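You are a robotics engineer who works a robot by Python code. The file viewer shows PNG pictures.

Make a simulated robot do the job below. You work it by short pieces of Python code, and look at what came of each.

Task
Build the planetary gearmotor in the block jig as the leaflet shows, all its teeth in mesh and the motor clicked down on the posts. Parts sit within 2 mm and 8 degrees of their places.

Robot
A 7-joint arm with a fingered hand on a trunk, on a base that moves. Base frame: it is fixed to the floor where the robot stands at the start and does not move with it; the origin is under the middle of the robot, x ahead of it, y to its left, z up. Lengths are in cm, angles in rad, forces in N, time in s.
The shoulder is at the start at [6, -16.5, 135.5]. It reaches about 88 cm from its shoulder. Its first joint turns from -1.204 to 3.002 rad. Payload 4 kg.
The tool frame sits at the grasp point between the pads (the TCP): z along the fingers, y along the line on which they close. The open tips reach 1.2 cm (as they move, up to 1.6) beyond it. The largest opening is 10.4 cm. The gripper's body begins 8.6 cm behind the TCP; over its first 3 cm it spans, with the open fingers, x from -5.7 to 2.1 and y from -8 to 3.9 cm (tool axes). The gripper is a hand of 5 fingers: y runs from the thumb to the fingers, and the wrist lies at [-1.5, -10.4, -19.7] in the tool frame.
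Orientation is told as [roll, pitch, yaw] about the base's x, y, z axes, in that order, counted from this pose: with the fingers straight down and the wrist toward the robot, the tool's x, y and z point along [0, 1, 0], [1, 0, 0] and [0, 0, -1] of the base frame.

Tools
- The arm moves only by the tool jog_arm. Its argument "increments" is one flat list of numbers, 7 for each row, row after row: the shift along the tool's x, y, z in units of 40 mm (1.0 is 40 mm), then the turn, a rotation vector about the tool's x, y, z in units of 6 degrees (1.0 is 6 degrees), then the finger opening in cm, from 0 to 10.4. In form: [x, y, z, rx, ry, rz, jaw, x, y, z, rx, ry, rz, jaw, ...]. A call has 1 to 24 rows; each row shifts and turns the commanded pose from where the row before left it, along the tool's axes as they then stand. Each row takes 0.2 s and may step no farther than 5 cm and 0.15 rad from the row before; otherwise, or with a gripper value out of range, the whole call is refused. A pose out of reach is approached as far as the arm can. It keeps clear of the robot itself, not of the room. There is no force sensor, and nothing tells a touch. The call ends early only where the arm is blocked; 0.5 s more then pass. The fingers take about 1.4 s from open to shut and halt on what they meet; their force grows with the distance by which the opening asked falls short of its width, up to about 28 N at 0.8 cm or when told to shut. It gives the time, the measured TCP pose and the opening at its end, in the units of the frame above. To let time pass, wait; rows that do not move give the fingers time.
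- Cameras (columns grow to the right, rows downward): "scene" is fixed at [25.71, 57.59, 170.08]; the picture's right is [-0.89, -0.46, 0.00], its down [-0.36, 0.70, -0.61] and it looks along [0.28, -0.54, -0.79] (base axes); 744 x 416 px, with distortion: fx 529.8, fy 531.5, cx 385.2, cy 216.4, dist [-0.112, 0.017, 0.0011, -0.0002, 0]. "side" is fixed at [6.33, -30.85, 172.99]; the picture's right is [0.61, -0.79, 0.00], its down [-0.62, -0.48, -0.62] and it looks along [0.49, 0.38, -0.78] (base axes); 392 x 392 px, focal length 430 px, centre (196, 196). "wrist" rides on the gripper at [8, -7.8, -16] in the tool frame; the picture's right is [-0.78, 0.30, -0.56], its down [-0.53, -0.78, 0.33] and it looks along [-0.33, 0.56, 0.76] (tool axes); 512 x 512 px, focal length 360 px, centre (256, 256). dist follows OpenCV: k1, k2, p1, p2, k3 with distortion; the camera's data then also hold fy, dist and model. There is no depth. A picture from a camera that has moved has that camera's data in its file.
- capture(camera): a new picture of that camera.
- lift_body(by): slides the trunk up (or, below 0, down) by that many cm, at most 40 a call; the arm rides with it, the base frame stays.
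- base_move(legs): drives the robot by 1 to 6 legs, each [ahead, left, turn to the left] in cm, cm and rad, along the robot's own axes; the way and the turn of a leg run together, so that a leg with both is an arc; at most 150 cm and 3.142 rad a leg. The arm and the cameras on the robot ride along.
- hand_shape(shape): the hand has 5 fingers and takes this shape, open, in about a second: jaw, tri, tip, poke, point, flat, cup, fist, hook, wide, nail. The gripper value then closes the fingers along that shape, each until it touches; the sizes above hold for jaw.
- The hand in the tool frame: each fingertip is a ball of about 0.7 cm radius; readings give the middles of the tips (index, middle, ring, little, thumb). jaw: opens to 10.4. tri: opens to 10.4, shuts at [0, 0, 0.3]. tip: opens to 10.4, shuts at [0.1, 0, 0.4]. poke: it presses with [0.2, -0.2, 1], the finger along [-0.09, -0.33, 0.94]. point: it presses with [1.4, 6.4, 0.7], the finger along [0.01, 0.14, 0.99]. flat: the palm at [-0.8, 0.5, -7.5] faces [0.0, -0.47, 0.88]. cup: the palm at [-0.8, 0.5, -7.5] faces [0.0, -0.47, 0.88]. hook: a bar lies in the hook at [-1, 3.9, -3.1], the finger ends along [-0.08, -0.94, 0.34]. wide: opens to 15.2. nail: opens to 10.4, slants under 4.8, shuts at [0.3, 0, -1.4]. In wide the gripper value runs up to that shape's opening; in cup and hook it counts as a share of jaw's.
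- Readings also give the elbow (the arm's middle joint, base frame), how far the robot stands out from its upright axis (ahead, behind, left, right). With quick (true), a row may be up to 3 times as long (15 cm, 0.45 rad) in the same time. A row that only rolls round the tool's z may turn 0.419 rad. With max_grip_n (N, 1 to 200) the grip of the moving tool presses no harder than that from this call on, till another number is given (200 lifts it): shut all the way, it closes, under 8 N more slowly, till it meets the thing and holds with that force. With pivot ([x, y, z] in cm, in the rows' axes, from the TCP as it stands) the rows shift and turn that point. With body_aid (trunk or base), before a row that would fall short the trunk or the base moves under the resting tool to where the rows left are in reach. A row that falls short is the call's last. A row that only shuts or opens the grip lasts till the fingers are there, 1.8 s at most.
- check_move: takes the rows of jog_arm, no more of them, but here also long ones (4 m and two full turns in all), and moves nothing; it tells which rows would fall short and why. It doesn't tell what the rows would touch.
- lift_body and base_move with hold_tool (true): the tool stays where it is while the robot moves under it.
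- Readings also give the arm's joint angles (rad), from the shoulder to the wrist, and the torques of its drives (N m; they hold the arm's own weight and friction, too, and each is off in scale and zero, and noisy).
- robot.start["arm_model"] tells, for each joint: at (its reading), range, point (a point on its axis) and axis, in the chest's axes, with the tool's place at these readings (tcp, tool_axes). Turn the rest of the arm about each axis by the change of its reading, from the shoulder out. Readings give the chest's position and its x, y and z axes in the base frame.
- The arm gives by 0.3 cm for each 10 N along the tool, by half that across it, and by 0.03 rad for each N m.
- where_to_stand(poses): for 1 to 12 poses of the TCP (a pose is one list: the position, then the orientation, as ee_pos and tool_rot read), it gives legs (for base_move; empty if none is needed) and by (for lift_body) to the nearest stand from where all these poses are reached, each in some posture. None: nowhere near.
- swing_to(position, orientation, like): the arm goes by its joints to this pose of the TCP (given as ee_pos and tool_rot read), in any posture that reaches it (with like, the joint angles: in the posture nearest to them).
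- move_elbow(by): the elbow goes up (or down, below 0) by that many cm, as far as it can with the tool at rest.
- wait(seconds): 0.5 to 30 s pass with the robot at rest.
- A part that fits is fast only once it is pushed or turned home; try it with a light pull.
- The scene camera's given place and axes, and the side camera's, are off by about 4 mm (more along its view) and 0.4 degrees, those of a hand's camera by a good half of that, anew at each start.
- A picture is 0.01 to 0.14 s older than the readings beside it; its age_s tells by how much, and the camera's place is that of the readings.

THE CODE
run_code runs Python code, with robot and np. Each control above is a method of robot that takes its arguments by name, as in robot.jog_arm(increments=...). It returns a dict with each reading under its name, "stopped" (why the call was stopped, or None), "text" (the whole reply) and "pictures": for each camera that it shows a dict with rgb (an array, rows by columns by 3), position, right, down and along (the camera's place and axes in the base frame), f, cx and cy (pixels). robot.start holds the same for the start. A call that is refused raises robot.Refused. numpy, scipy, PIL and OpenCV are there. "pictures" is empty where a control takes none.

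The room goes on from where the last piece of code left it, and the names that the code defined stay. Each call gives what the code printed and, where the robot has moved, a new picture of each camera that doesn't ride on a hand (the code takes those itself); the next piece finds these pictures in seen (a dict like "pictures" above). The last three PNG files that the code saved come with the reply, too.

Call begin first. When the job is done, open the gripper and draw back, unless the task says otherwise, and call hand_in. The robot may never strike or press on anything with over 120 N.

Request:
begin()

```text
The code runs in /workdir/runs/start0.
time_s: 0.0
ee_pos: [22.94, 21.25, 98.12]
tool_rot: [0.0, 0.002, -0.001]
width: 10.36
shape: jaw
fingertips: [[0.64, 5.81, 0.26], [-1.14, 5.92, 0.42], [-2.86, 5.9, 0.04], [-4.25, 5.7, -1.92], [0.02, -5.87, 0.21]]
joint angles: [0.117, -0.183, -1.44, 1.93, -0.599, -1.963, 1.164]
joint torques: [3.66, -9.46, 0.27, 5.43, -0.65, 0.26, 0.13]
elbow: [10.07, -8.54, 102.82]
trunk travel left (down, up): [-85.0, 6.0]
robot x, y, heading: [-0.05, 0.09, 0.001]
stands out: [30.5, 24.0, 24.7, 24.0]
chest position: [0.07, -0.08, 135.44]
chest axes: [[1.0, 0.0, -0.0006], [0.0, 1.0, 0.0001], [0.0006, -0.0001, 1.0]]
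at 0 s; pictures: scene, side
```

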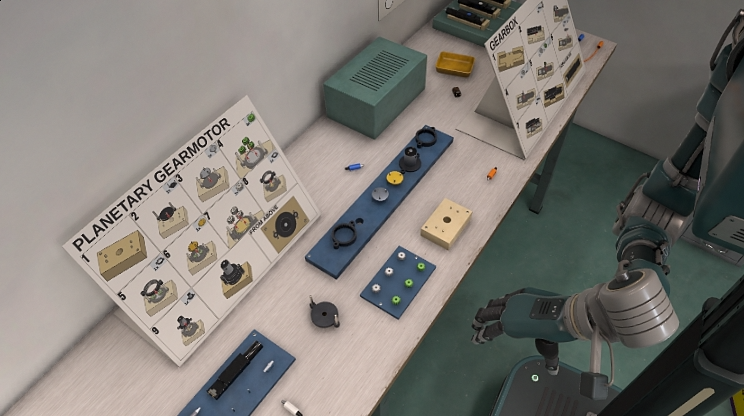

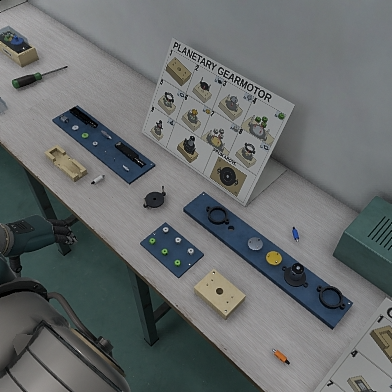

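```python
from PIL import Image
import cv2
print({k:v for k,v in robot.start.items() if k not in('pictures','text')})
for k,p in robot.start['pictures'].items():
    print(k,{a:b for a,b in p.items() if a!='rgb'})
def crop(rgb,box,s,name):
    im=Image.fromarray(rgb).crop(box); im=im.resize((int(im.width*s),int(im.height*s)),Image.LANCZOS); im.save(name)
P=robot.start['pictures']
crop(P['scene']['rgb'],(50,80,330,380),4,'a.png')
crop(P['scene']['rgb'],(280,110,490,340),5,'b.png')
w=robot.capture(camera='wrist')
print(w.keys())
Image.fromarray(w['pictures']['wrist']['rgb']).save('c.png')
```

```text
{'stopped': None, 'time_s': 0.0, 'ee_pos': [22.94, 21.25, 98.12], 'tool_rot': [0.0, 0.002, -0.001], 'width': 10.36, 'shape': 'jaw', 'fingertips': [[0.64, 5.81, 0.26], [-1.14, 5.92, 0.42], [-2.86, 5.9, 0.04], [-4.25, 5.7, -1.92], [0.02, -5.87, 0.21]], 'joint angles': [0.117, -0.183, -1.44, 1.93, -0.599, -1.963, 1.164], 'joint torques': [3.66, -9.46, 0.27, 5.43, -0.65, 0.26, 0.13], 'elbow': [10.07, -8.54, 102.82], 'trunk travel left (down, up)': [-85.0, 6.0], 'robot x, y, heading': [-0.05, 0.09, 0.001], 'stands out': [30.5, 24.0, 24.7, 24.0], 'chest position': [0.07, -0.08, 135.44], 'chest axes': [[1.0, 0.0, -0.0006], [0.0, 1.0, 0.0001], [0.0006, -0.0001, 1.0]], 'arm_model': {'at': [0.11729, -0.18274, -1.43972, 1.93051, -0.59865, -1.96402, 1.16326], 'range': [[-1.15192, 2.96706], [-0.40143, 2.56563], [-2.56563, 2.56563], [0.03491, 2.51327], [-2.86234, 2.86234], [-2.00713, 2.00713], [-3.00197, 3.00197]], 'point': [[5.92, -9.49, -0.01], [5.92, -16.49, 0.0], [7.1, -14.64, -9.97], [10.07, -8.37, -32.82], [10.98, 1.35, -29.13], [12.31, 19.82, -17.69], [15.62, 19.81, -22.08]], 'axis': [[0.0, -1.0, 0.0001], [-0.993, 0.0, -0.1177], [0.1157, 0.1816, -0.9765], [0.9873, -0.1285, 0.0931],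 [0.0609, 0.8486, 0.5255], [0.733, -0.3954, 0.5535], [0.6024, -0.0005, -0.7982]], 'slides': [False, False, False, False, False, False, False], 'tcp': [22.77, 21.3, -37.41], 'tool_axes': [[-0.0005, 1.0, -0.0011], [1.0, 0.0005, 0.0007], [0.0007, -0.0011, -1.0]]}}
scene {'position': array([ 25.71,  57.59, 170.08]), 'right': array([-0.8897, -0.4566,  0.    ]), 'down': array([-0.3612,  0.7037, -0.6118]), 'along': array([ 0.2794, -0.5443, -0.791 ]), 'f': 529.8, 'cx': 385.2, 'cy': 216.4, 'fy': 531.5, 'dist': array([-0.112 ,  0.017 ,  0.0011, -0.0002,  0.    ]), 'model': 'radial', 'age_s': 0.111}
wrist {'position': array([ 15.32,  29.45, 114.25]), 'right': array([ 0.2966, -0.7746,  0.5586]), 'down': array([-0.7758, -0.5365, -0.3321]), 'along': array([ 0.557 , -0.3348, -0.76  ]), 'f': 359.7, 'cx': 256.0, 'cy': 256.0, 'age_s': 0.026}
side {'position': array([  6.33, -30.85, 172.99]), 'right': array([ 0.612 , -0.7909,  0.    ]), 'down': array([-0.6201, -0.4798, -0.6206]), 'along': array([ 0.4909,  0.3798, -0.7841]), 'f': 429.9, 'cx': 196.0, 'cy': 196.0, 'age_s': 0.09}
dict_keys(['stopped', 'text', 'taken', 'pictures'])
at 0 s; pictures: a.png, b.png, c.png
```

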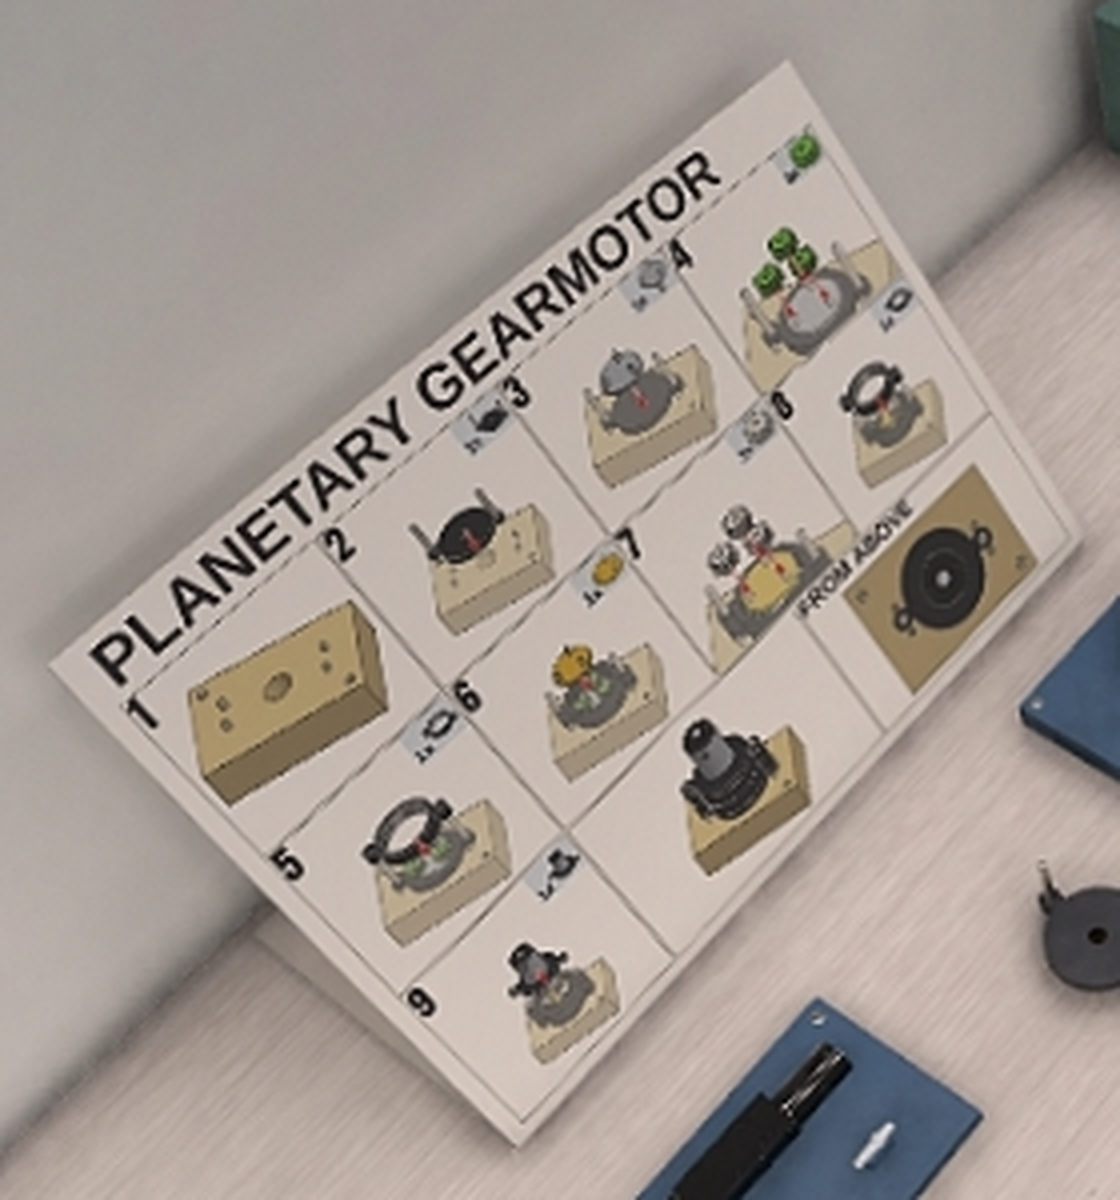

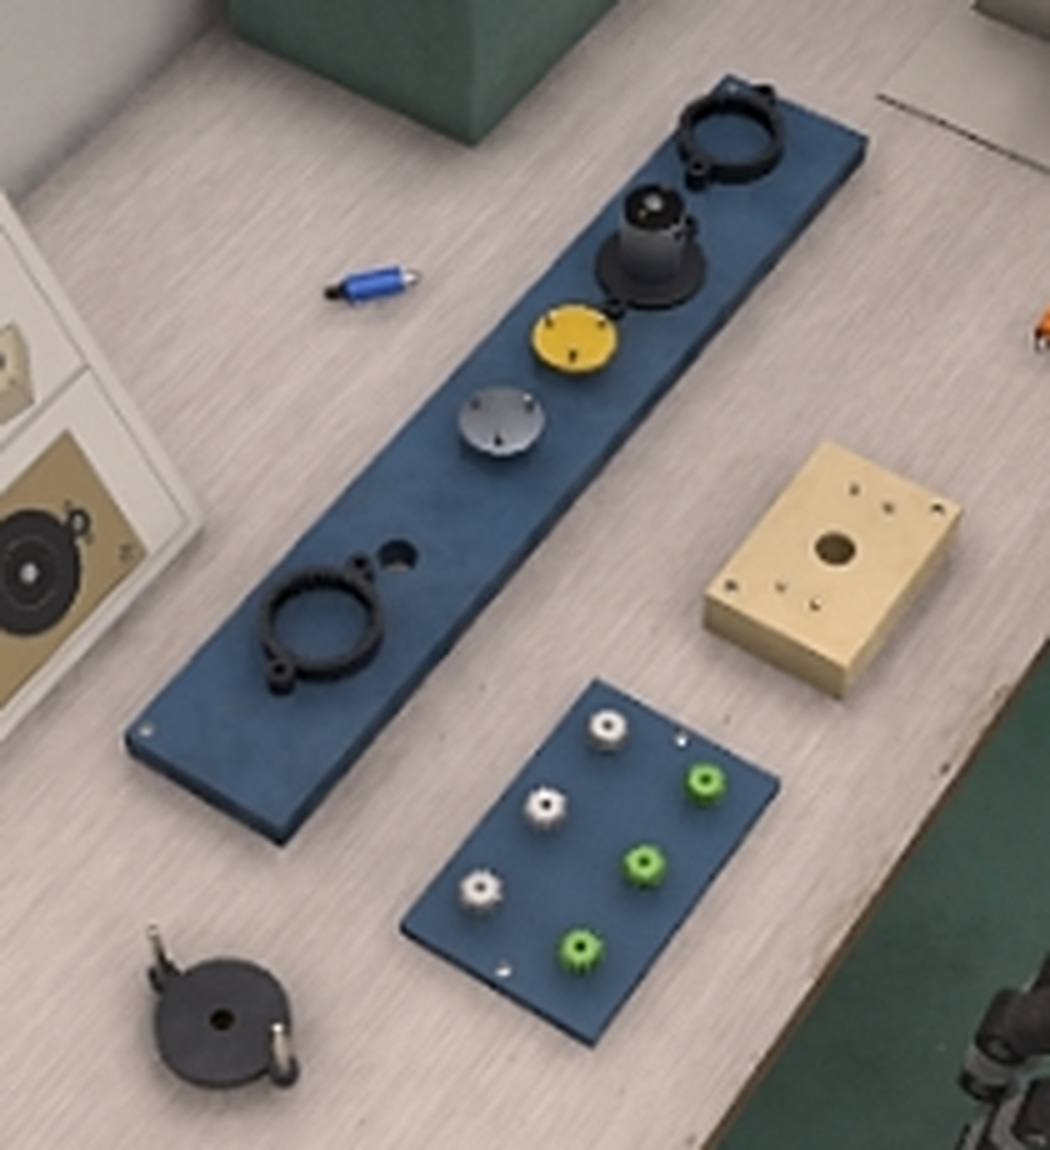

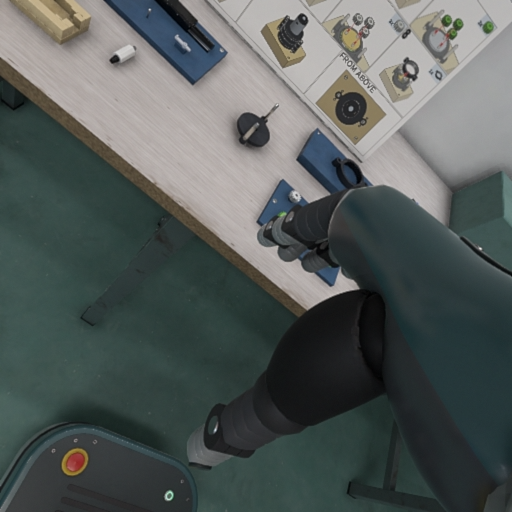

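```python
from scipy.spatial.transform import Rotation as Rot
np.set_printoptions(precision=3,suppress=True,linewidth=150)
def K(p): return np.array([[p['f'],0,p['cx']],[0,p.get('fy',p['f']),p['cy']],[0,0,1.]])
def CR(p): return np.array([p['right'],p['down'],p['along']],float)
def ray(p,uv):
    d=np.array(p.get('dist',np.zeros(5)),float)
    n=cv2.undistortPoints(np.array([[uv]],float),K(p),d)[0,0]
    v=CR(p).T@np.array([n[0],n[1],1]); return np.array(p['position'],float),v/np.linalg.norm(v)
def proj(p,X):
    X=np.atleast_2d(np.array(X,float)); c=(X-p['position'])@CR(p).T
    uv,_=cv2.projectPoints(c,np.zeros(3),np.zeros(3),K(p),np.array(p.get('dist',np.zeros(5)),float))
    return uv[:,0]
def onz(p,uv,z):
    o,v=ray(p,uv); return o+v*(z-o[2])/v[2]
def tri(obs):
    A=np.zeros((3,3));b=np.zeros(3);rs=[]
    for p,uv in obs:
        o,v=ray(p,uv);M=np.eye(3)-np.outer(v,v);A+=M;b+=M@o;rs.append((o,M))
    X=np.linalg.solve(A,b); return X,[round(float(np.linalg.norm(M@(X-o))),3) for o,M in rs]
S,D=P['scene'],P['side']
for n,a,b in [('jig hole',(447,219.6),(219.6,291)),('housing',(324.4,313.8),(153.5,200)),('yellow',(395,177.6),(274,257.5)),('grey',(380.2,194),(255,243.6)),('ring1',(344,234.4),(217,215)),('ring2',(426,137),(330,297)),('g1',(396,299.4),(152.3,241)),('g3',(421,266.4),(177,262.6)),('w1',(376,287.4),(165.5,229.3)),('w3',(401.6,255.2),(190.5,251))]:
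    print(n,tri([(S,a),(D,b)]))
crop(D['rgb'],(120,170,370,340),5,'a.png')
crop(D['rgb'],(130,30,310,215),6,'b.png')
```

```text
jig hole (array([44.763, -8.114, 82.001]), [0.154, 0.154])
housing (array([56.341, 22.025, 80.94 ]), [0.472, 0.472])
yellow (array([ 59.691, -13.437,  82.316]), [0.041, 0.041])
grey (array([60.313, -7.667, 82.323]), [0.142, 0.142])
ring1 (array([61.97 ,  5.049, 81.945]), [0.249, 0.249])
ring2 (array([ 59.031, -28.852,  81.778]), [0.113, 0.113])
g1 (array([45.877, 13.352, 81.424]), [0.296, 0.296])
g3 (array([44.817,  4.532, 81.462]), [0.23, 0.23])
w1 (array([50.426, 12.897, 81.684]), [0.248, 0.248])
w3 (array([49.363,  3.945, 81.507]), [0.24, 0.24])
at 0 s; pictures: a.png, b.png
```

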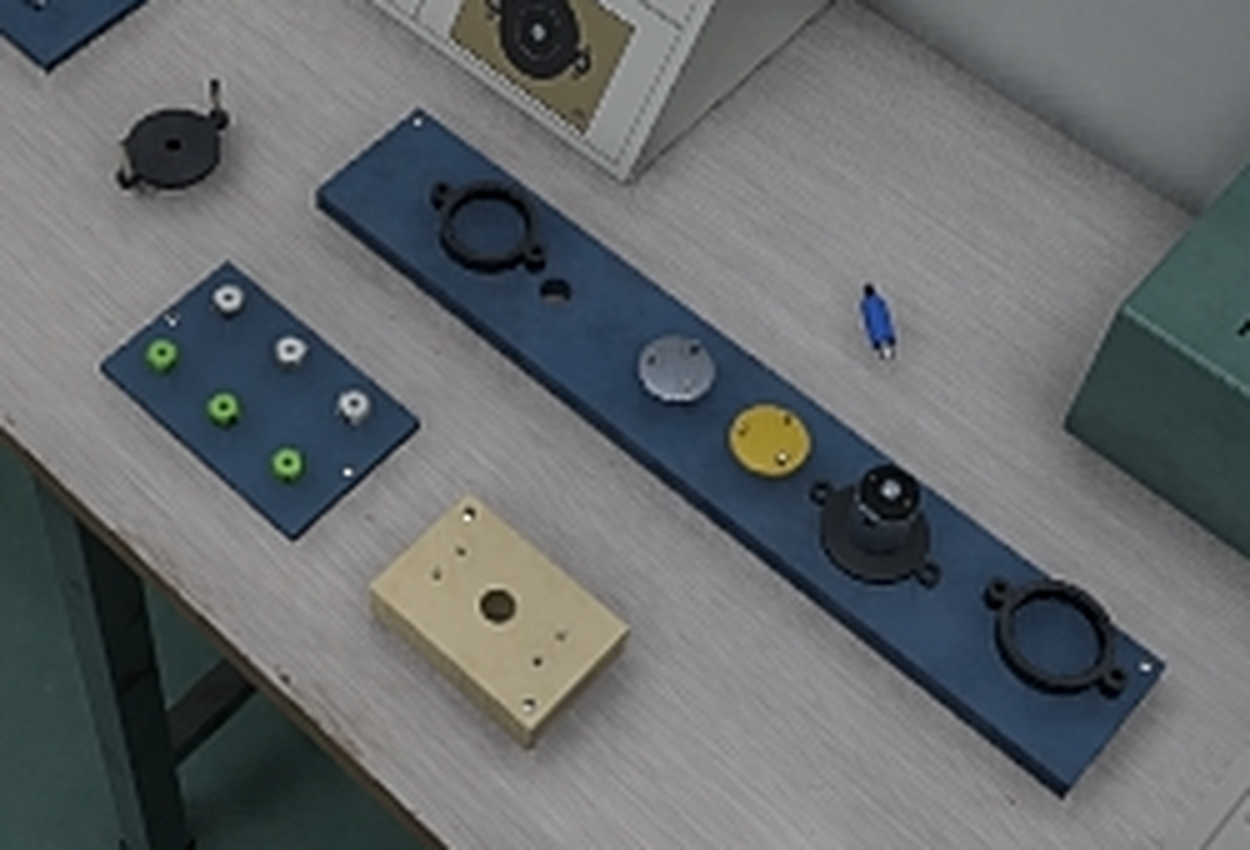

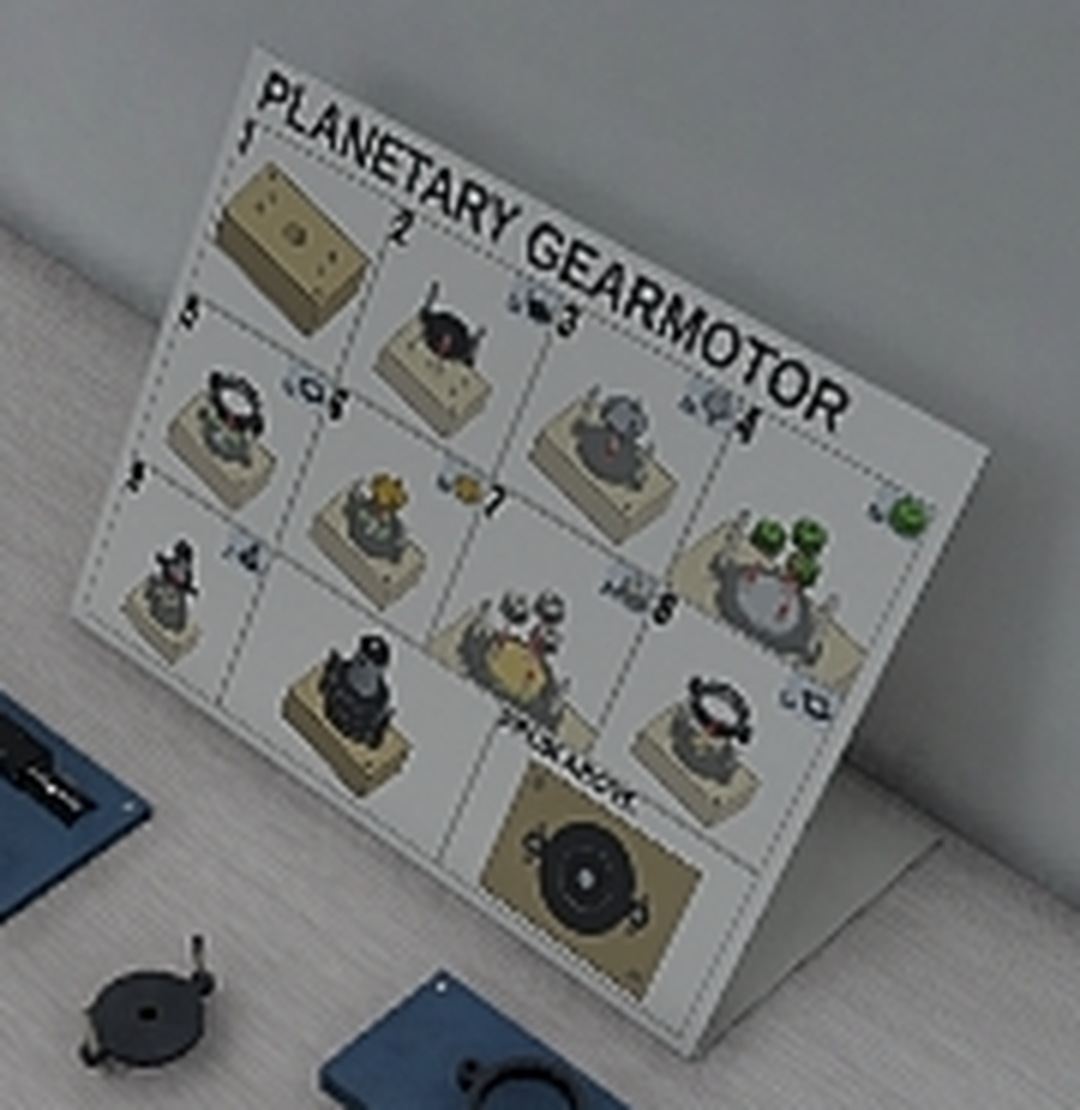

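```python
import time, pickle
R0=np.array([[0,1,0],[1,0,0],[0,0,-1.]]).T
def rpy2R(r): return Rot.from_euler('xyz',r).as_matrix()@R0
def R2rpy(R): return Rot.from_matrix(R@R0.T).as_euler('xyz')
last=dict(robot.start)
cmd={'p':np.array(last['ee_pos'],float),'R':rpy2R(last['tool_rot']),'w':10.4}
def meas(): return np.array(last['ee_pos'],float),rpy2R(last['tool_rot'])
def mkrows(p,R,w,step=3.0,rstep=0.12,p0=None,Rs=None,n=None):
    p0=cmd['p'] if p0 is None else p0; Rs=cmd['R'] if Rs is None else Rs
    rv=Rot.from_matrix(Rs.T@R).as_rotvec(); d=np.array(p,float)-p0
    if n is None: n=int(max(1,np.ceil(np.linalg.norm(d)/step-1e-9),np.ceil(np.linalg.norm(rv)/rstep-1e-9)))
    rows=[];Rc=Rs.copy()
    for i in range(n):
        rows.append(list(Rc.T@d/n/4)+list(rv/n/np.radians(6))+[w]); Rc=Rc@Rot.from_rotvec(rv/n).as_matrix()
    return rows
def flat(rows): return [float(x) for r in rows for x in r]
def upd(r):
    global last
    last={k:v for k,v in r.items() if k!='pictures'}
def show():
    print('t',last['time_s'],'pos',last['ee_pos'],'rot',last['tool_rot'],'w',last['width'],'stop',last['stopped'],'| cmd',cmd['p'],R2rpy(cmd['R']))
def sync():
    cmd['p'],cmd['R']=meas()
def go(p=None,R=None,w=None,step=3.0,rstep=0.12,v=True,n=None,**kw):
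    p=cmd['p'].copy() if p is None else np.array(p,float); R=cmd['R'] if R is None else (rpy2R(R) if np.ndim(R)==1 else R); w=cmd['w'] if w is None else w
    rows=mkrows(p,R,w,step,rstep,n=n)
    for i in range(0,len(rows),24):
        r=robot.jog_arm(increments=flat(rows[i:i+24]),**kw); upd(r)
        if r['stopped']:
            print('STOPPED',r['text']); sync(); cmd['w']=w; return False
    cmd['p'],cmd['R'],cmd['w']=p,R,w
    if v: show()
    return True
def chk(p,R):
    R=rpy2R(R) if np.ndim(R)==1 else R
    r=robot.check_move(increments=flat(mkrows(p,R,cmd['w'],n=6))); return r['text']
shots={}
def cap(name=None,cam='wrist'):
    p=robot.capture(camera=cam)['pictures'][cam]; p['tp'],p['tR']=meas(); p['last']=dict(last)
    if name: shots[name]=p
    return p
def sv(p,name,box=None,s=2):
    rgb=p['rgb']; box=box or (0,0,rgb.shape[1],rgb.shape[0]); crop(rgb,box,s,name)
for n,a,b in [('TL',(62,246),(172.5,37.5)),('TR',(247,95),(295,105)),('BL',(179.5,367),(142,133)),('BR',(321,214),(245.5,206.5)),('tray corner',(336.6,279),(184,211)),('jigbot',(448,249),(226.5,319))]:
    print(n,tri([(S,a),(D,b)]))
for uv in [(370,415),(475,253),(617,42)]: print(onz(S,uv,79))
print(robot.check_move(increments=[0,1,0,0,0,0,10]))
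```

```text
TL (array([ 88.993,  41.261, 106.39 ]), [0.24, 0.24])
TR (array([ 84.612,  -0.176, 106.104]), [0.057, 0.057])
BL (array([74.519, 42.974, 79.959]), [0.35, 0.35])
BR (array([70.05 ,  1.393, 79.966]), [0.123, 0.123])
tray corner (array([58.887, 13.751, 79.688]), [0.175, 0.175])
jigbot (array([ 44.653, -10.563,  68.624]), [0.393, 0.393])
[40.697 34.069 79.   ]
[36.978 -5.082 79.   ]
[ 25.531 -97.305  79.   ]
{'stopped': None, 'text': 'every row is in reach\nfingertips at the last pose, as now bent (base frame): [[32.6, 21.9, 97.8], [32.7, 20.2, 97.7], [32.7, 18.5, 98.1], [32.5, 17.0, 100.0], [20.9, 21.3, 97.9]]', 'every row is in reach': '', 'fingertips at the last pose, as now bent (base frame)': [[32.6, 21.9, 97.8], [32.7, 20.2, 97.7], [32.7, 18.5, 98.1], [32.5, 17.0, 100.0], [20.9, 21.3, 97.9]], 'pictures': {}}
at 0 s; pictures: scene, side
```

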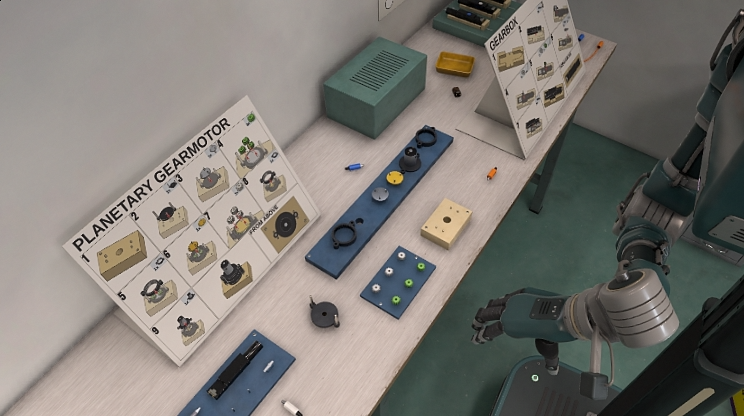

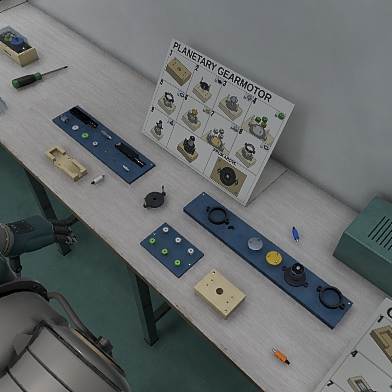

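```python
print(chk([56,18,98],[0,-0.15,0]))
print(chk([60,25,96],[0,-0.15,0]))
go([56,18,98],[0,-0.15,0],w=1.0)
p=cap('leaf0'); sv(p,'a.png')
print(last)
```

```text
every row is in reach
fingertips at the last pose, as now bent (base frame): [[61.7, 18.7, 98.6], [61.8, 17.0, 98.5], [61.7, 15.3, 98.9], [61.2, 13.8, 100.8], [50.1, 18.1, 96.9]]
every row is in reach
fingertips at the last pose, as now bent (base frame): [[65.7, 25.7, 96.6], [65.8, 24.0, 96.5], [65.7, 22.3, 96.9], [65.2, 20.8, 98.8], [54.1, 25.1, 94.9]]
t 3.5 pos [55.82, 17.86, 98.06] rot [-0.001, -0.151, -0.002] w 0.98 stop None | cmd [56. 18. 98.] [ 0.   -0.15  0.  ]
{'stopped': None, 'text': "time_s: 3.5\nee_pos: [55.82, 17.86, 98.06]\ntool_rot: [-0.001, -0.151, -0.002]\nwidth: 0.98\nshape: jaw\nfingertips: [[0.58, 1.19, 0.42], [-1.09, 1.14, 0.45], [-2.73, 1.25, 0.06], [-4.27, 1.37, -1.21], [-0.01, -1.31, 0.31]]\njoint angles: [0.963, -0.003, -1.426, 1.415, 0.162, -1.449, 1.403]\njoint torques: [15.42, -4.27, 5.75, 3.55, -0.91, 0.02, 0.09]\nelbow: [33.86, -14.71, 116.09]\njoints allow a turn about the tool's z of: [1.047, -2.443]\ntrunk travel left (down, up): [-85.0, 6.0]\nrobot x, y, heading: [-0.05, 0.09, 0.001]\nstands out: [60.6, 24.0, 24.0, 24.0]\nchest position: [0.42, 0.0, 135.47]\nchest axes: [[1.0, 0.0, -0.0027], [0.0, 1.0, 0.0005], [0.0027, -0.0005, 1.0]]", 'time_s': 3.5, 'ee_pos': [55.82, 17.86, 98.06], 'tool_rot': [-0.001, -0.151, -0.002], 'width': 0.98, 'shape': 'jaw', 'fingertips': [[0.58, 1.19, 0.42], [-1.09, 1.14, 0.45], [-2.73, 1.25, 0.06], [-4.27, 1.37, -1.21], [-0.01, -1.31, 0.31]], 'joint angles': [0.963, -0.003, -1.426, 1.415, 0.162, -1.449, 1.403], 'joint torques': [15.42, -4.27, 5.75, 3.55, -0.91, 0.02, 0.09], 'elbow': [33.86, -14.71, 116.09], "joints allow a turn about the tool's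 z of": [1.047, -2.443], 'trunk travel left (down, up)': [-85.0, 6.0], 'robot x, y, heading': [-0.05, 0.09, 0.001], 'stands out': [60.6, 24.0, 24.0, 24.0], 'chest position': [0.42, 0.0, 135.47], 'chest axes': [[1.0, 0.0, -0.0027], [0.0, 1.0, 0.0005], [0.0027, -0.0005, 1.0]]}
at 4 s; pictures: scene, side, a.png
```

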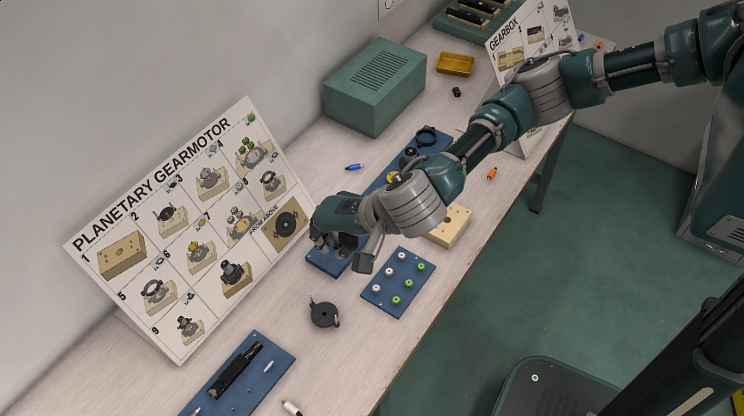

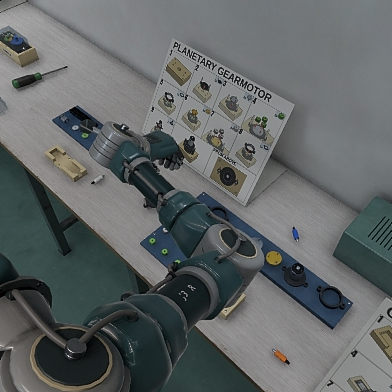

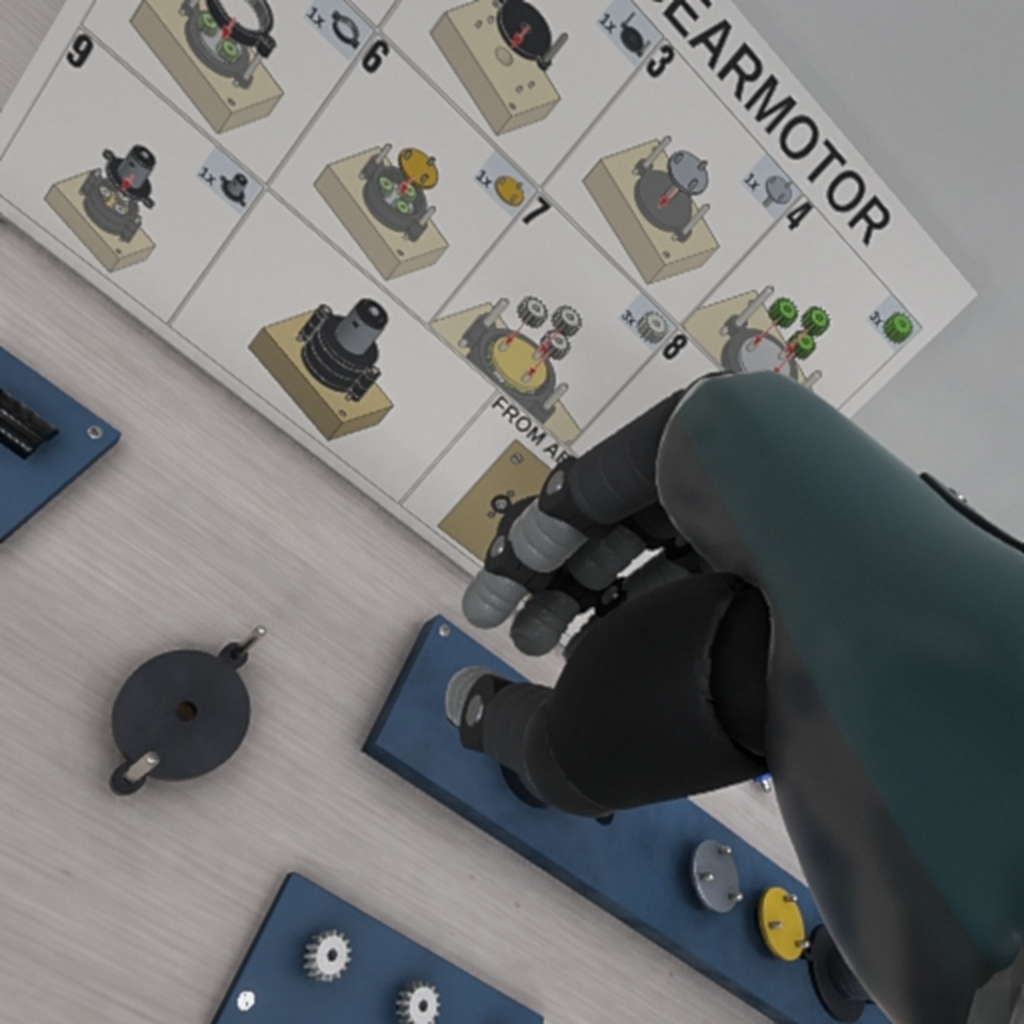

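```python
TL,TR,BL,BR=[np.array(x) for x in ([88.993,41.261,106.39],[84.612,-0.176,106.104],[74.519,42.974,79.959],[70.05,1.393,79.966])]
def rect(p,O,U,V,W,H):
    u,v=np.meshgrid(np.linspace(0,1,W),np.linspace(0,1,H))
    X=O+u[...,None]*U+v[...,None]*V
    c=(X-p['position'])@CR(p).T
    x=c[...,0]/c[...,2];y=c[...,1]/c[...,2]
    if 'dist' in p:
        k=p['dist'];r2=x*x+y*y;f=1+k[0]*r2+k[1]*r2*r2
        x,y=x*f+2*k[2]*x*y+k[3]*(r2+2*x*x),y*f+k[2]*(r2+2*y*y)+2*k[3]*x*y
    return cv2.remap(p['rgb'],(x*p['f']+p['cx']).astype('f4'),(y*p.get('fy',p['f'])+p['cy']).astype('f4'),cv2.INTER_CUBIC)
for i,(pp) in enumerate([[72,24,97],[70,8,96]]):
    print(chk(pp,[0,-0.2,0]))
    go(pp,[0,-0.2,0]); p=cap('leaf%d'%(i+1))
    Image.fromarray(rect(p,TL,TR-TL,BL-TL,1500,1080)).save('ab'[i]+'.png')
```

```text
would fall short: row 6 (row 6: joint 2 at its end (1 is at the shoulder); short by 3.0 cm and 0.0 rad; the last pose is in reach with the trunk moved by -15.0 cm; with body_aid the robot looks for a place from which the rows are in reach)
fingertips at the last pose, as now bent (base frame): [[73.0, 24.7, 96.9], [73.1, 23.0, 97.0], [73.2, 21.4, 97.3], [73.0, 19.8, 98.6], [70.7, 24.1, 96.5]]
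t 6.0 pos [68.99, 23.04, 97.26] rot [-0.002, -0.195, 0.0] w 0.99 stop None | cmd [72. 24. 97.] [ 0.  -0.2  0. ]
every row is in reach
fingertips at the last pose, as now bent (base frame): [[68.2, 7.4, 96.1], [68.3, 5.7, 96.2], [68.4, 4.1, 96.5], [68.2, 2.5, 97.8], [65.9, 6.8, 95.8]]
t 8.3 pos [67.05, 6.74, 96.31] rot [-0.002, -0.193, 0.0] w 0.99 stop None | cmd [70.  8. 96.] [ 0.  -0.2  0. ]
at 8 s; pictures: scene, side, a.png, b.png
```

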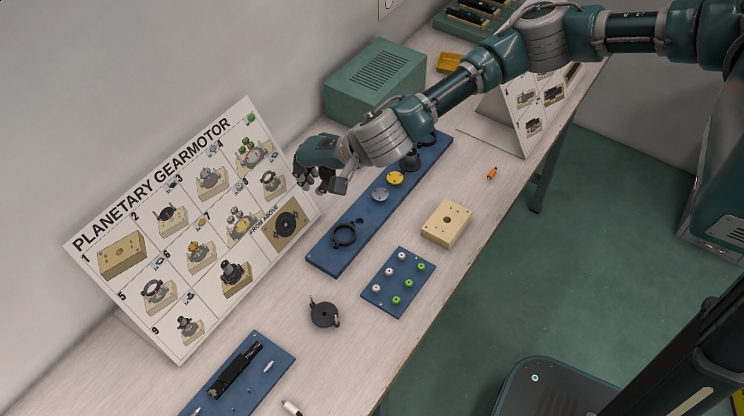

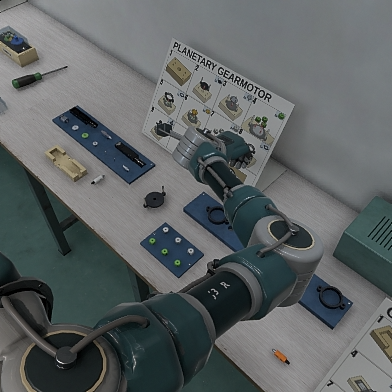

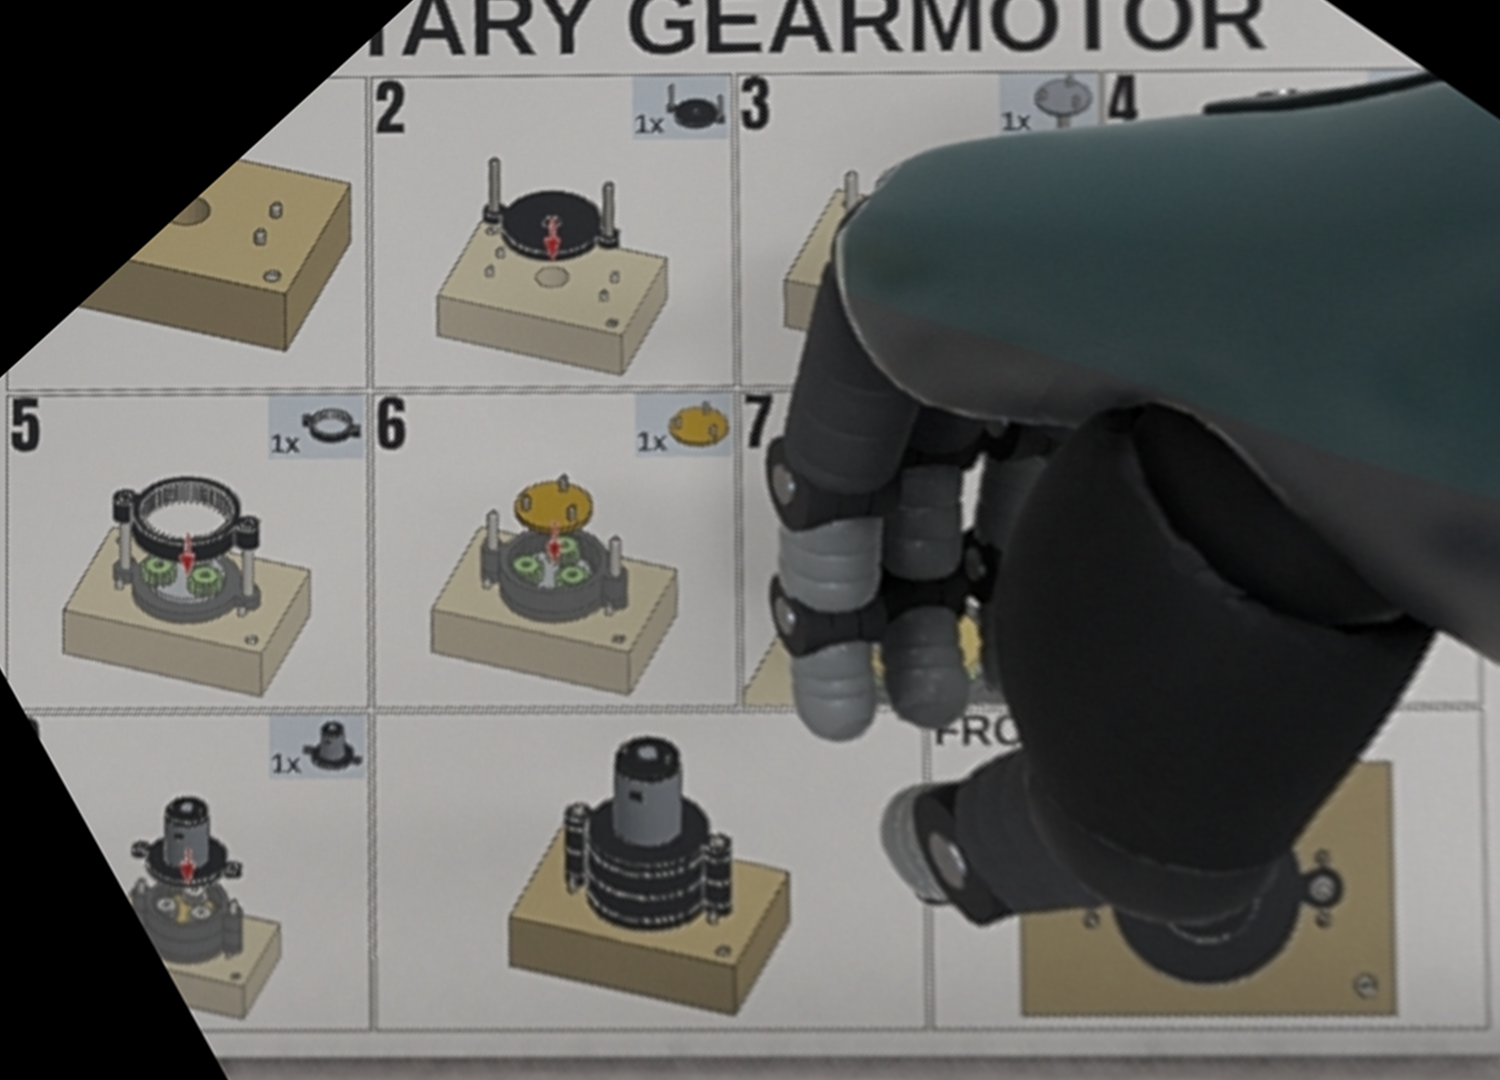

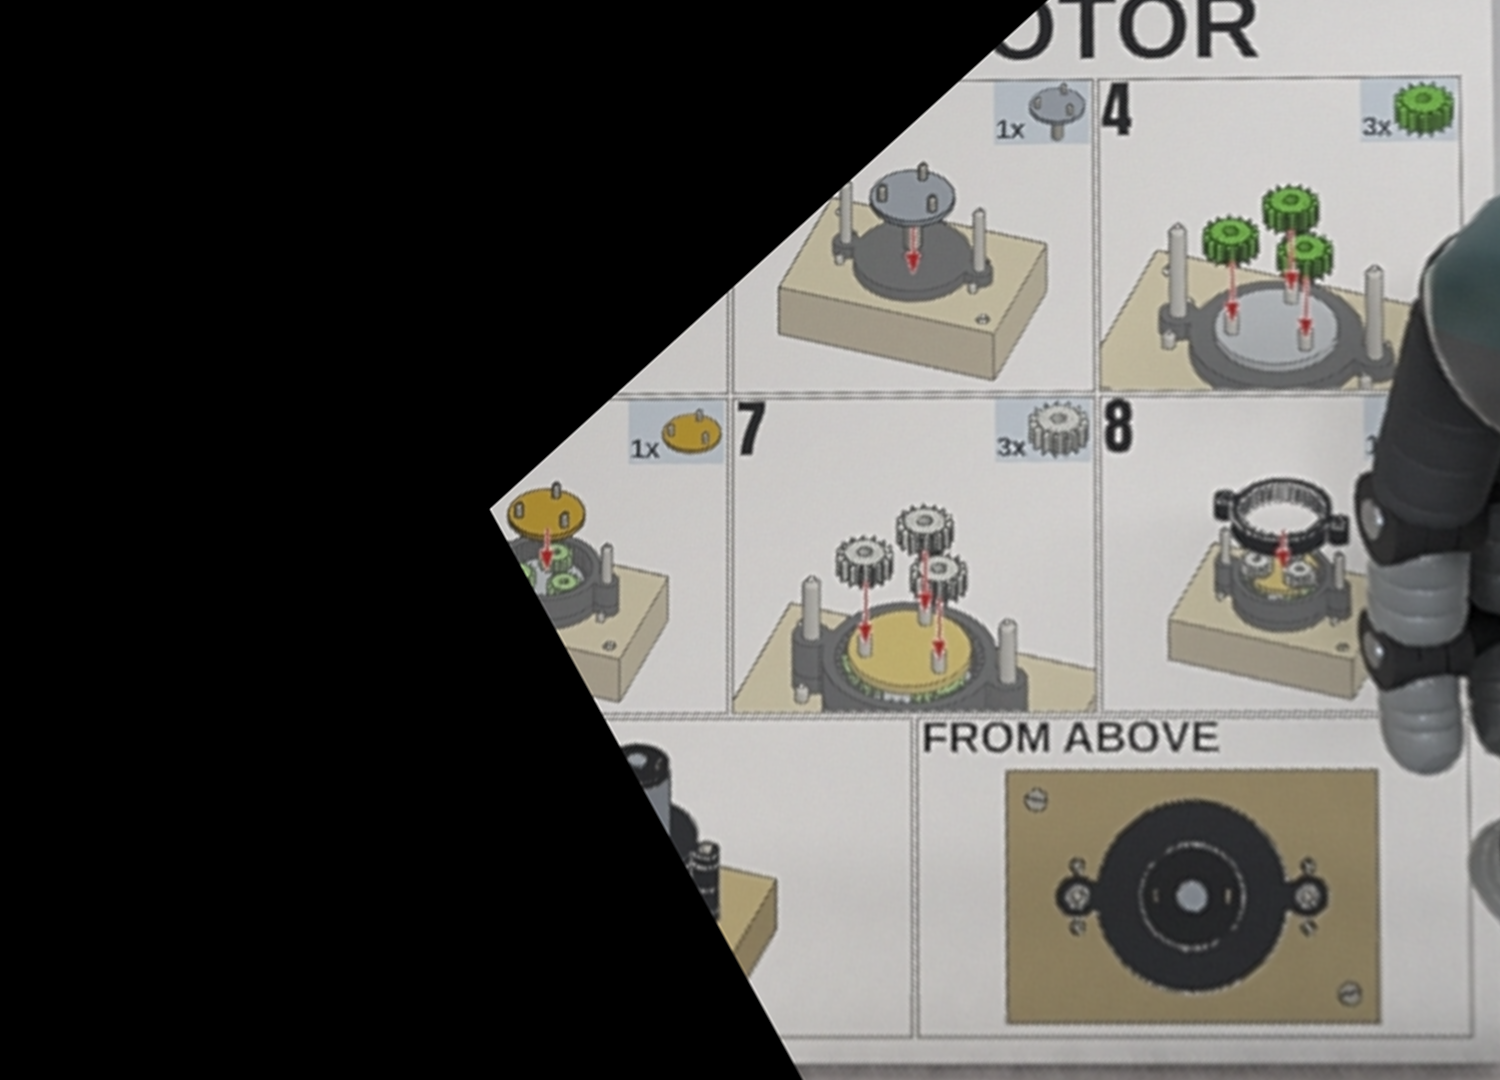

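```python
print(shots['leaf1']['last']['text'])
sync()
go([55,5,100],[0,0,0])
poses=[[56,22,81,0,0,y] for y in (0,0.8,1.4)]+[[45,-8,84,0,0,y] for y in (-1,0,1)]+[[59,-29,82,0,0,0],[62,5,82,0,0,0],[45,13,81,0,0,0]]
print(robot.where_to_stand(poses=poses)['text'])
for q in poses: print(q,chk(q[:3],q[3:]).split('\n')[0])
```

```text
time_s: 6.0
ee_pos: [68.99, 23.04, 97.26]
tool_rot: [-0.002, -0.195, 0.0]
width: 0.99
shape: jaw
fingertips: [[0.58, 1.19, 0.42], [-1.09, 1.14, 0.45], [-2.73, 1.25, 0.06], [-4.27, 1.37, -1.21], [-0.01, -1.31, 0.31]]
joint angles: [1.169, -0.387, -1.567, 0.489, 0.412, -0.922, 1.307]
joint torques: [17.89, -4.5, 2.98, 1.49, -0.81, 0.13, 0.13]
elbow: [34.32, -1.83, 123.24]
out of reach, approached as far as the arm can: row 6 (row 6: joint 2 at its end (1 is at the shoulder); short by 3.1 cm and 0.0 rad)
joints allow a turn about the tool's z of: [0.0, -0.698]
trunk travel left (down, up): [-85.0, 6.0]
robot x, y, heading: [-0.05, 0.09, 0.001]
stands out: [73.6, 24.0, 26.6, 24.0]
chest position: [0.46, 0.07, 135.43]
chest axes: [[1.0, 0.0, -0.0032], [0.0, 1.0, -0.0002], [0.0032, 0.0002, 1.0]]
t 9.9 pos [55.17, 5.09, 100.02] rot [0.003, -0.001, -0.003] w 0.99 stop None | cmd [ 55.   5. 100.] [0. 0. 0.]
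legs: [[7.5, 7.5, 0.0]]
by: -10.0
[56, 22, 81, 0, 0, 0] every row is in reach
[56, 22, 81, 0, 0, 0.8] every row is in reach
[56, 22, 81, 0, 0, 1.4] would fall short: row 6 (row 6: the arm is stretched; short by 0.6 cm and 0.035 rad; the last pose is in reach with the trunk moved by -15.0 cm; with body_aid the robot looks for a place from which the rows are in reach)
[45, -8, 84, 0, 0, -1] every row is in reach
[45, -8, 84, 0, 0, 0] every row is in reach
[45, -8, 84, 0, 0, 1] every row is in reach
[59, -29, 82, 0, 0, 0] every row is in reach
[62, 5, 82, 0, 0, 0] every row is in reach
[45, 13, 81, 0, 0, 0] every row is in reach
at 10 s; pictures: scene, side
```

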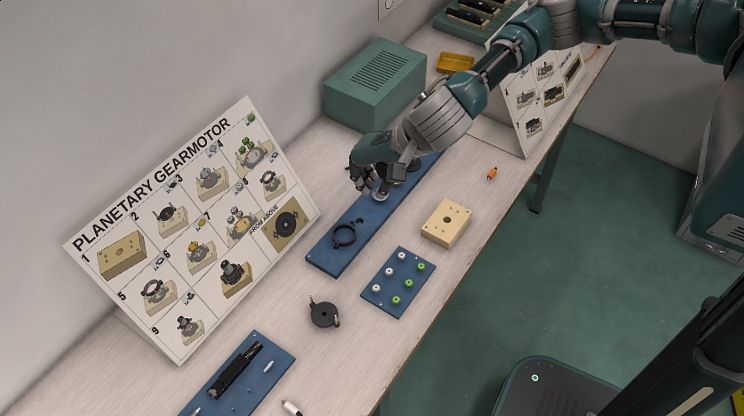

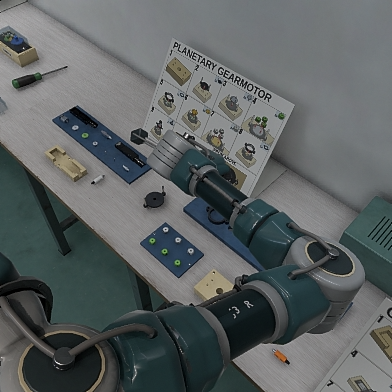

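```python
def go(p=None,R=None,w=None,step=3.0,rstep=0.12,v=True,n=None,**kw):
    p=cmd['p'].copy() if p is None else np.array(p,float); R=cmd['R'] if R is None else (rpy2R(R) if np.ndim(R)==1 else R); w=cmd['w'] if w is None else w
    rows=mkrows(p,R,w,step,rstep,n=n)
    for i in range(0,len(rows),24):
        r=robot.jog_arm(increments=flat(rows[i:i+24]),**kw); upd(r)
        if r['stopped'] or 'out of reach' in r['text']:
            print('STOPPED',r['text']); sync(); cmd['w']=w; raise RuntimeError('move stopped')
    cmd['p'],cmd['R'],cmd['w']=p,R,w
    if v: show()
    return True
def tile(ims,name,cols=3):
    ims=[np.array(i) for i in ims]; h=max(i.shape[0] for i in ims); w=max(i.shape[1] for i in ims)
    rows=(len(ims)+cols-1)//cols; T=np.zeros((rows*h,cols*w,3),'u1')
    for k,i in enumerate(ims): T[k//cols*h:k//cols*h+i.shape[0],k%cols*w:k%cols*w+i.shape[1]]=i
    Image.fromarray(T).save(name)
ims=[];FT={}
for sh in ['tri','tip','nail']:
    upd(robot.hand_shape(shape=sh)); print(sh,last['width'],last['fingertips'])
    for w in [6,4,2.5,1.5]:
        go(w=w,v=False); print(sh,w,last['width'],last['fingertips']); FT[sh,w]=last['fingertips']
        if w!=4: ims.append(cap()['rgb'])
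tile(ims,'a.png')
```

```text
tri 10.12 [[0.89, 5.82, 0.31], [-0.92, 5.68, 0.39], [-2.51, -0.71, -5.2], [-3.58, -0.97, -5.71], [0.03, -5.89, 0.2]]
tri 6 6.12 [[0.89, 3.68, 0.44], [-0.85, 3.69, 0.37], [-2.52, -0.7, -5.53], [-3.75, -0.88, -6.13], [0.03, -3.73, 0.27]]
tri 4 3.85 [[0.85, 2.75, 0.38], [-0.96, 2.64, 0.4], [-2.52, -0.7, -5.53], [-3.63, -0.75, -6.27], [-0.06, -2.78, 0.27]]
tri 2.5 2.14 [[0.93, 1.79, 0.47], [-0.94, 1.78, 0.44], [-2.6, -0.68, -5.57], [-3.63, -0.75, -6.27], [-0.01, -1.74, 0.27]]
tri 1.5 1.31 [[0.89, 1.6, 0.41], [-0.83, 1.44, 0.42], [-2.55, -0.62, -5.49], [-3.68, -0.77, -6.2], [-0.03, -1.45, 0.28]]
tip 9.34 [[-0.07, 5.77, 0.31], [-0.82, -0.29, -4.5], [-2.55, -0.62, -5.49], [-3.68, -0.77, -6.2], [-0.01, -5.96, 0.17]]
tip 6 6.04 [[-0.02, 3.67, 0.42], [-0.88, -0.4, -4.68], [-2.55, -0.62, -5.49], [-3.57, -0.8, -6.17], [-0.07, -3.77, 0.39]]
tip 4 3.8 [[0.05, 2.61, 0.38], [-0.88, -0.4, -4.68], [-2.55, -0.62, -5.49], [-3.6, -0.78, -6.23], [-0.02, -2.77, 0.29]]
tip 2.5 2.27 [[0.08, 1.97, 0.38], [-0.88, -0.4, -4.68], [-2.55, -0.62, -5.49], [-3.6, -0.78, -6.23], [0.03, -2.0, 0.25]]
tip 1.5 1.38 [[0.1, 1.35, 0.41], [-0.88, -0.4, -4.68], [-2.55, -0.62, -5.49], [-3.75, -0.84, -6.23], [0.05, -1.38, 0.19]]
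nail 9.41 [[-0.05, 5.42, 0.4], [-0.88, -0.4, -4.68], [-2.55, -0.62, -5.49], [-3.6, -0.74, -6.15], [0.16, -5.93, 0.2]]
nail 6 6.03 [[-0.02, 3.69, -0.46], [-0.88, -0.4, -4.68], [-2.55, -0.62, -5.49], [-3.6, -0.74, -6.15], [0.01, -3.79, -0.5]]
nail 4 4.07 [[0.14, 2.71, -1.4], [-0.88, -0.4, -4.68], [-2.55, -0.62, -5.49], [-3.64, -0.88, -6.11], [0.27, -2.77, -1.48]]
nail 2.5 2.41 [[0.33, 1.87, -1.43], [-0.89, -0.4, -4.84], [-2.51, -0.69, -5.54], [-3.68, -0.83, -6.22], [0.19, -1.95, -1.55]]
nail 1.5 1.45 [[0.3, 1.4, -1.4], [-0.88, -0.31, -4.68], [-2.5, -0.63, -5.48], [-3.72, -0.84, -6.21], [0.3, -1.58, -1.46]]
at 28 s; pictures: scene, side, a.png
```

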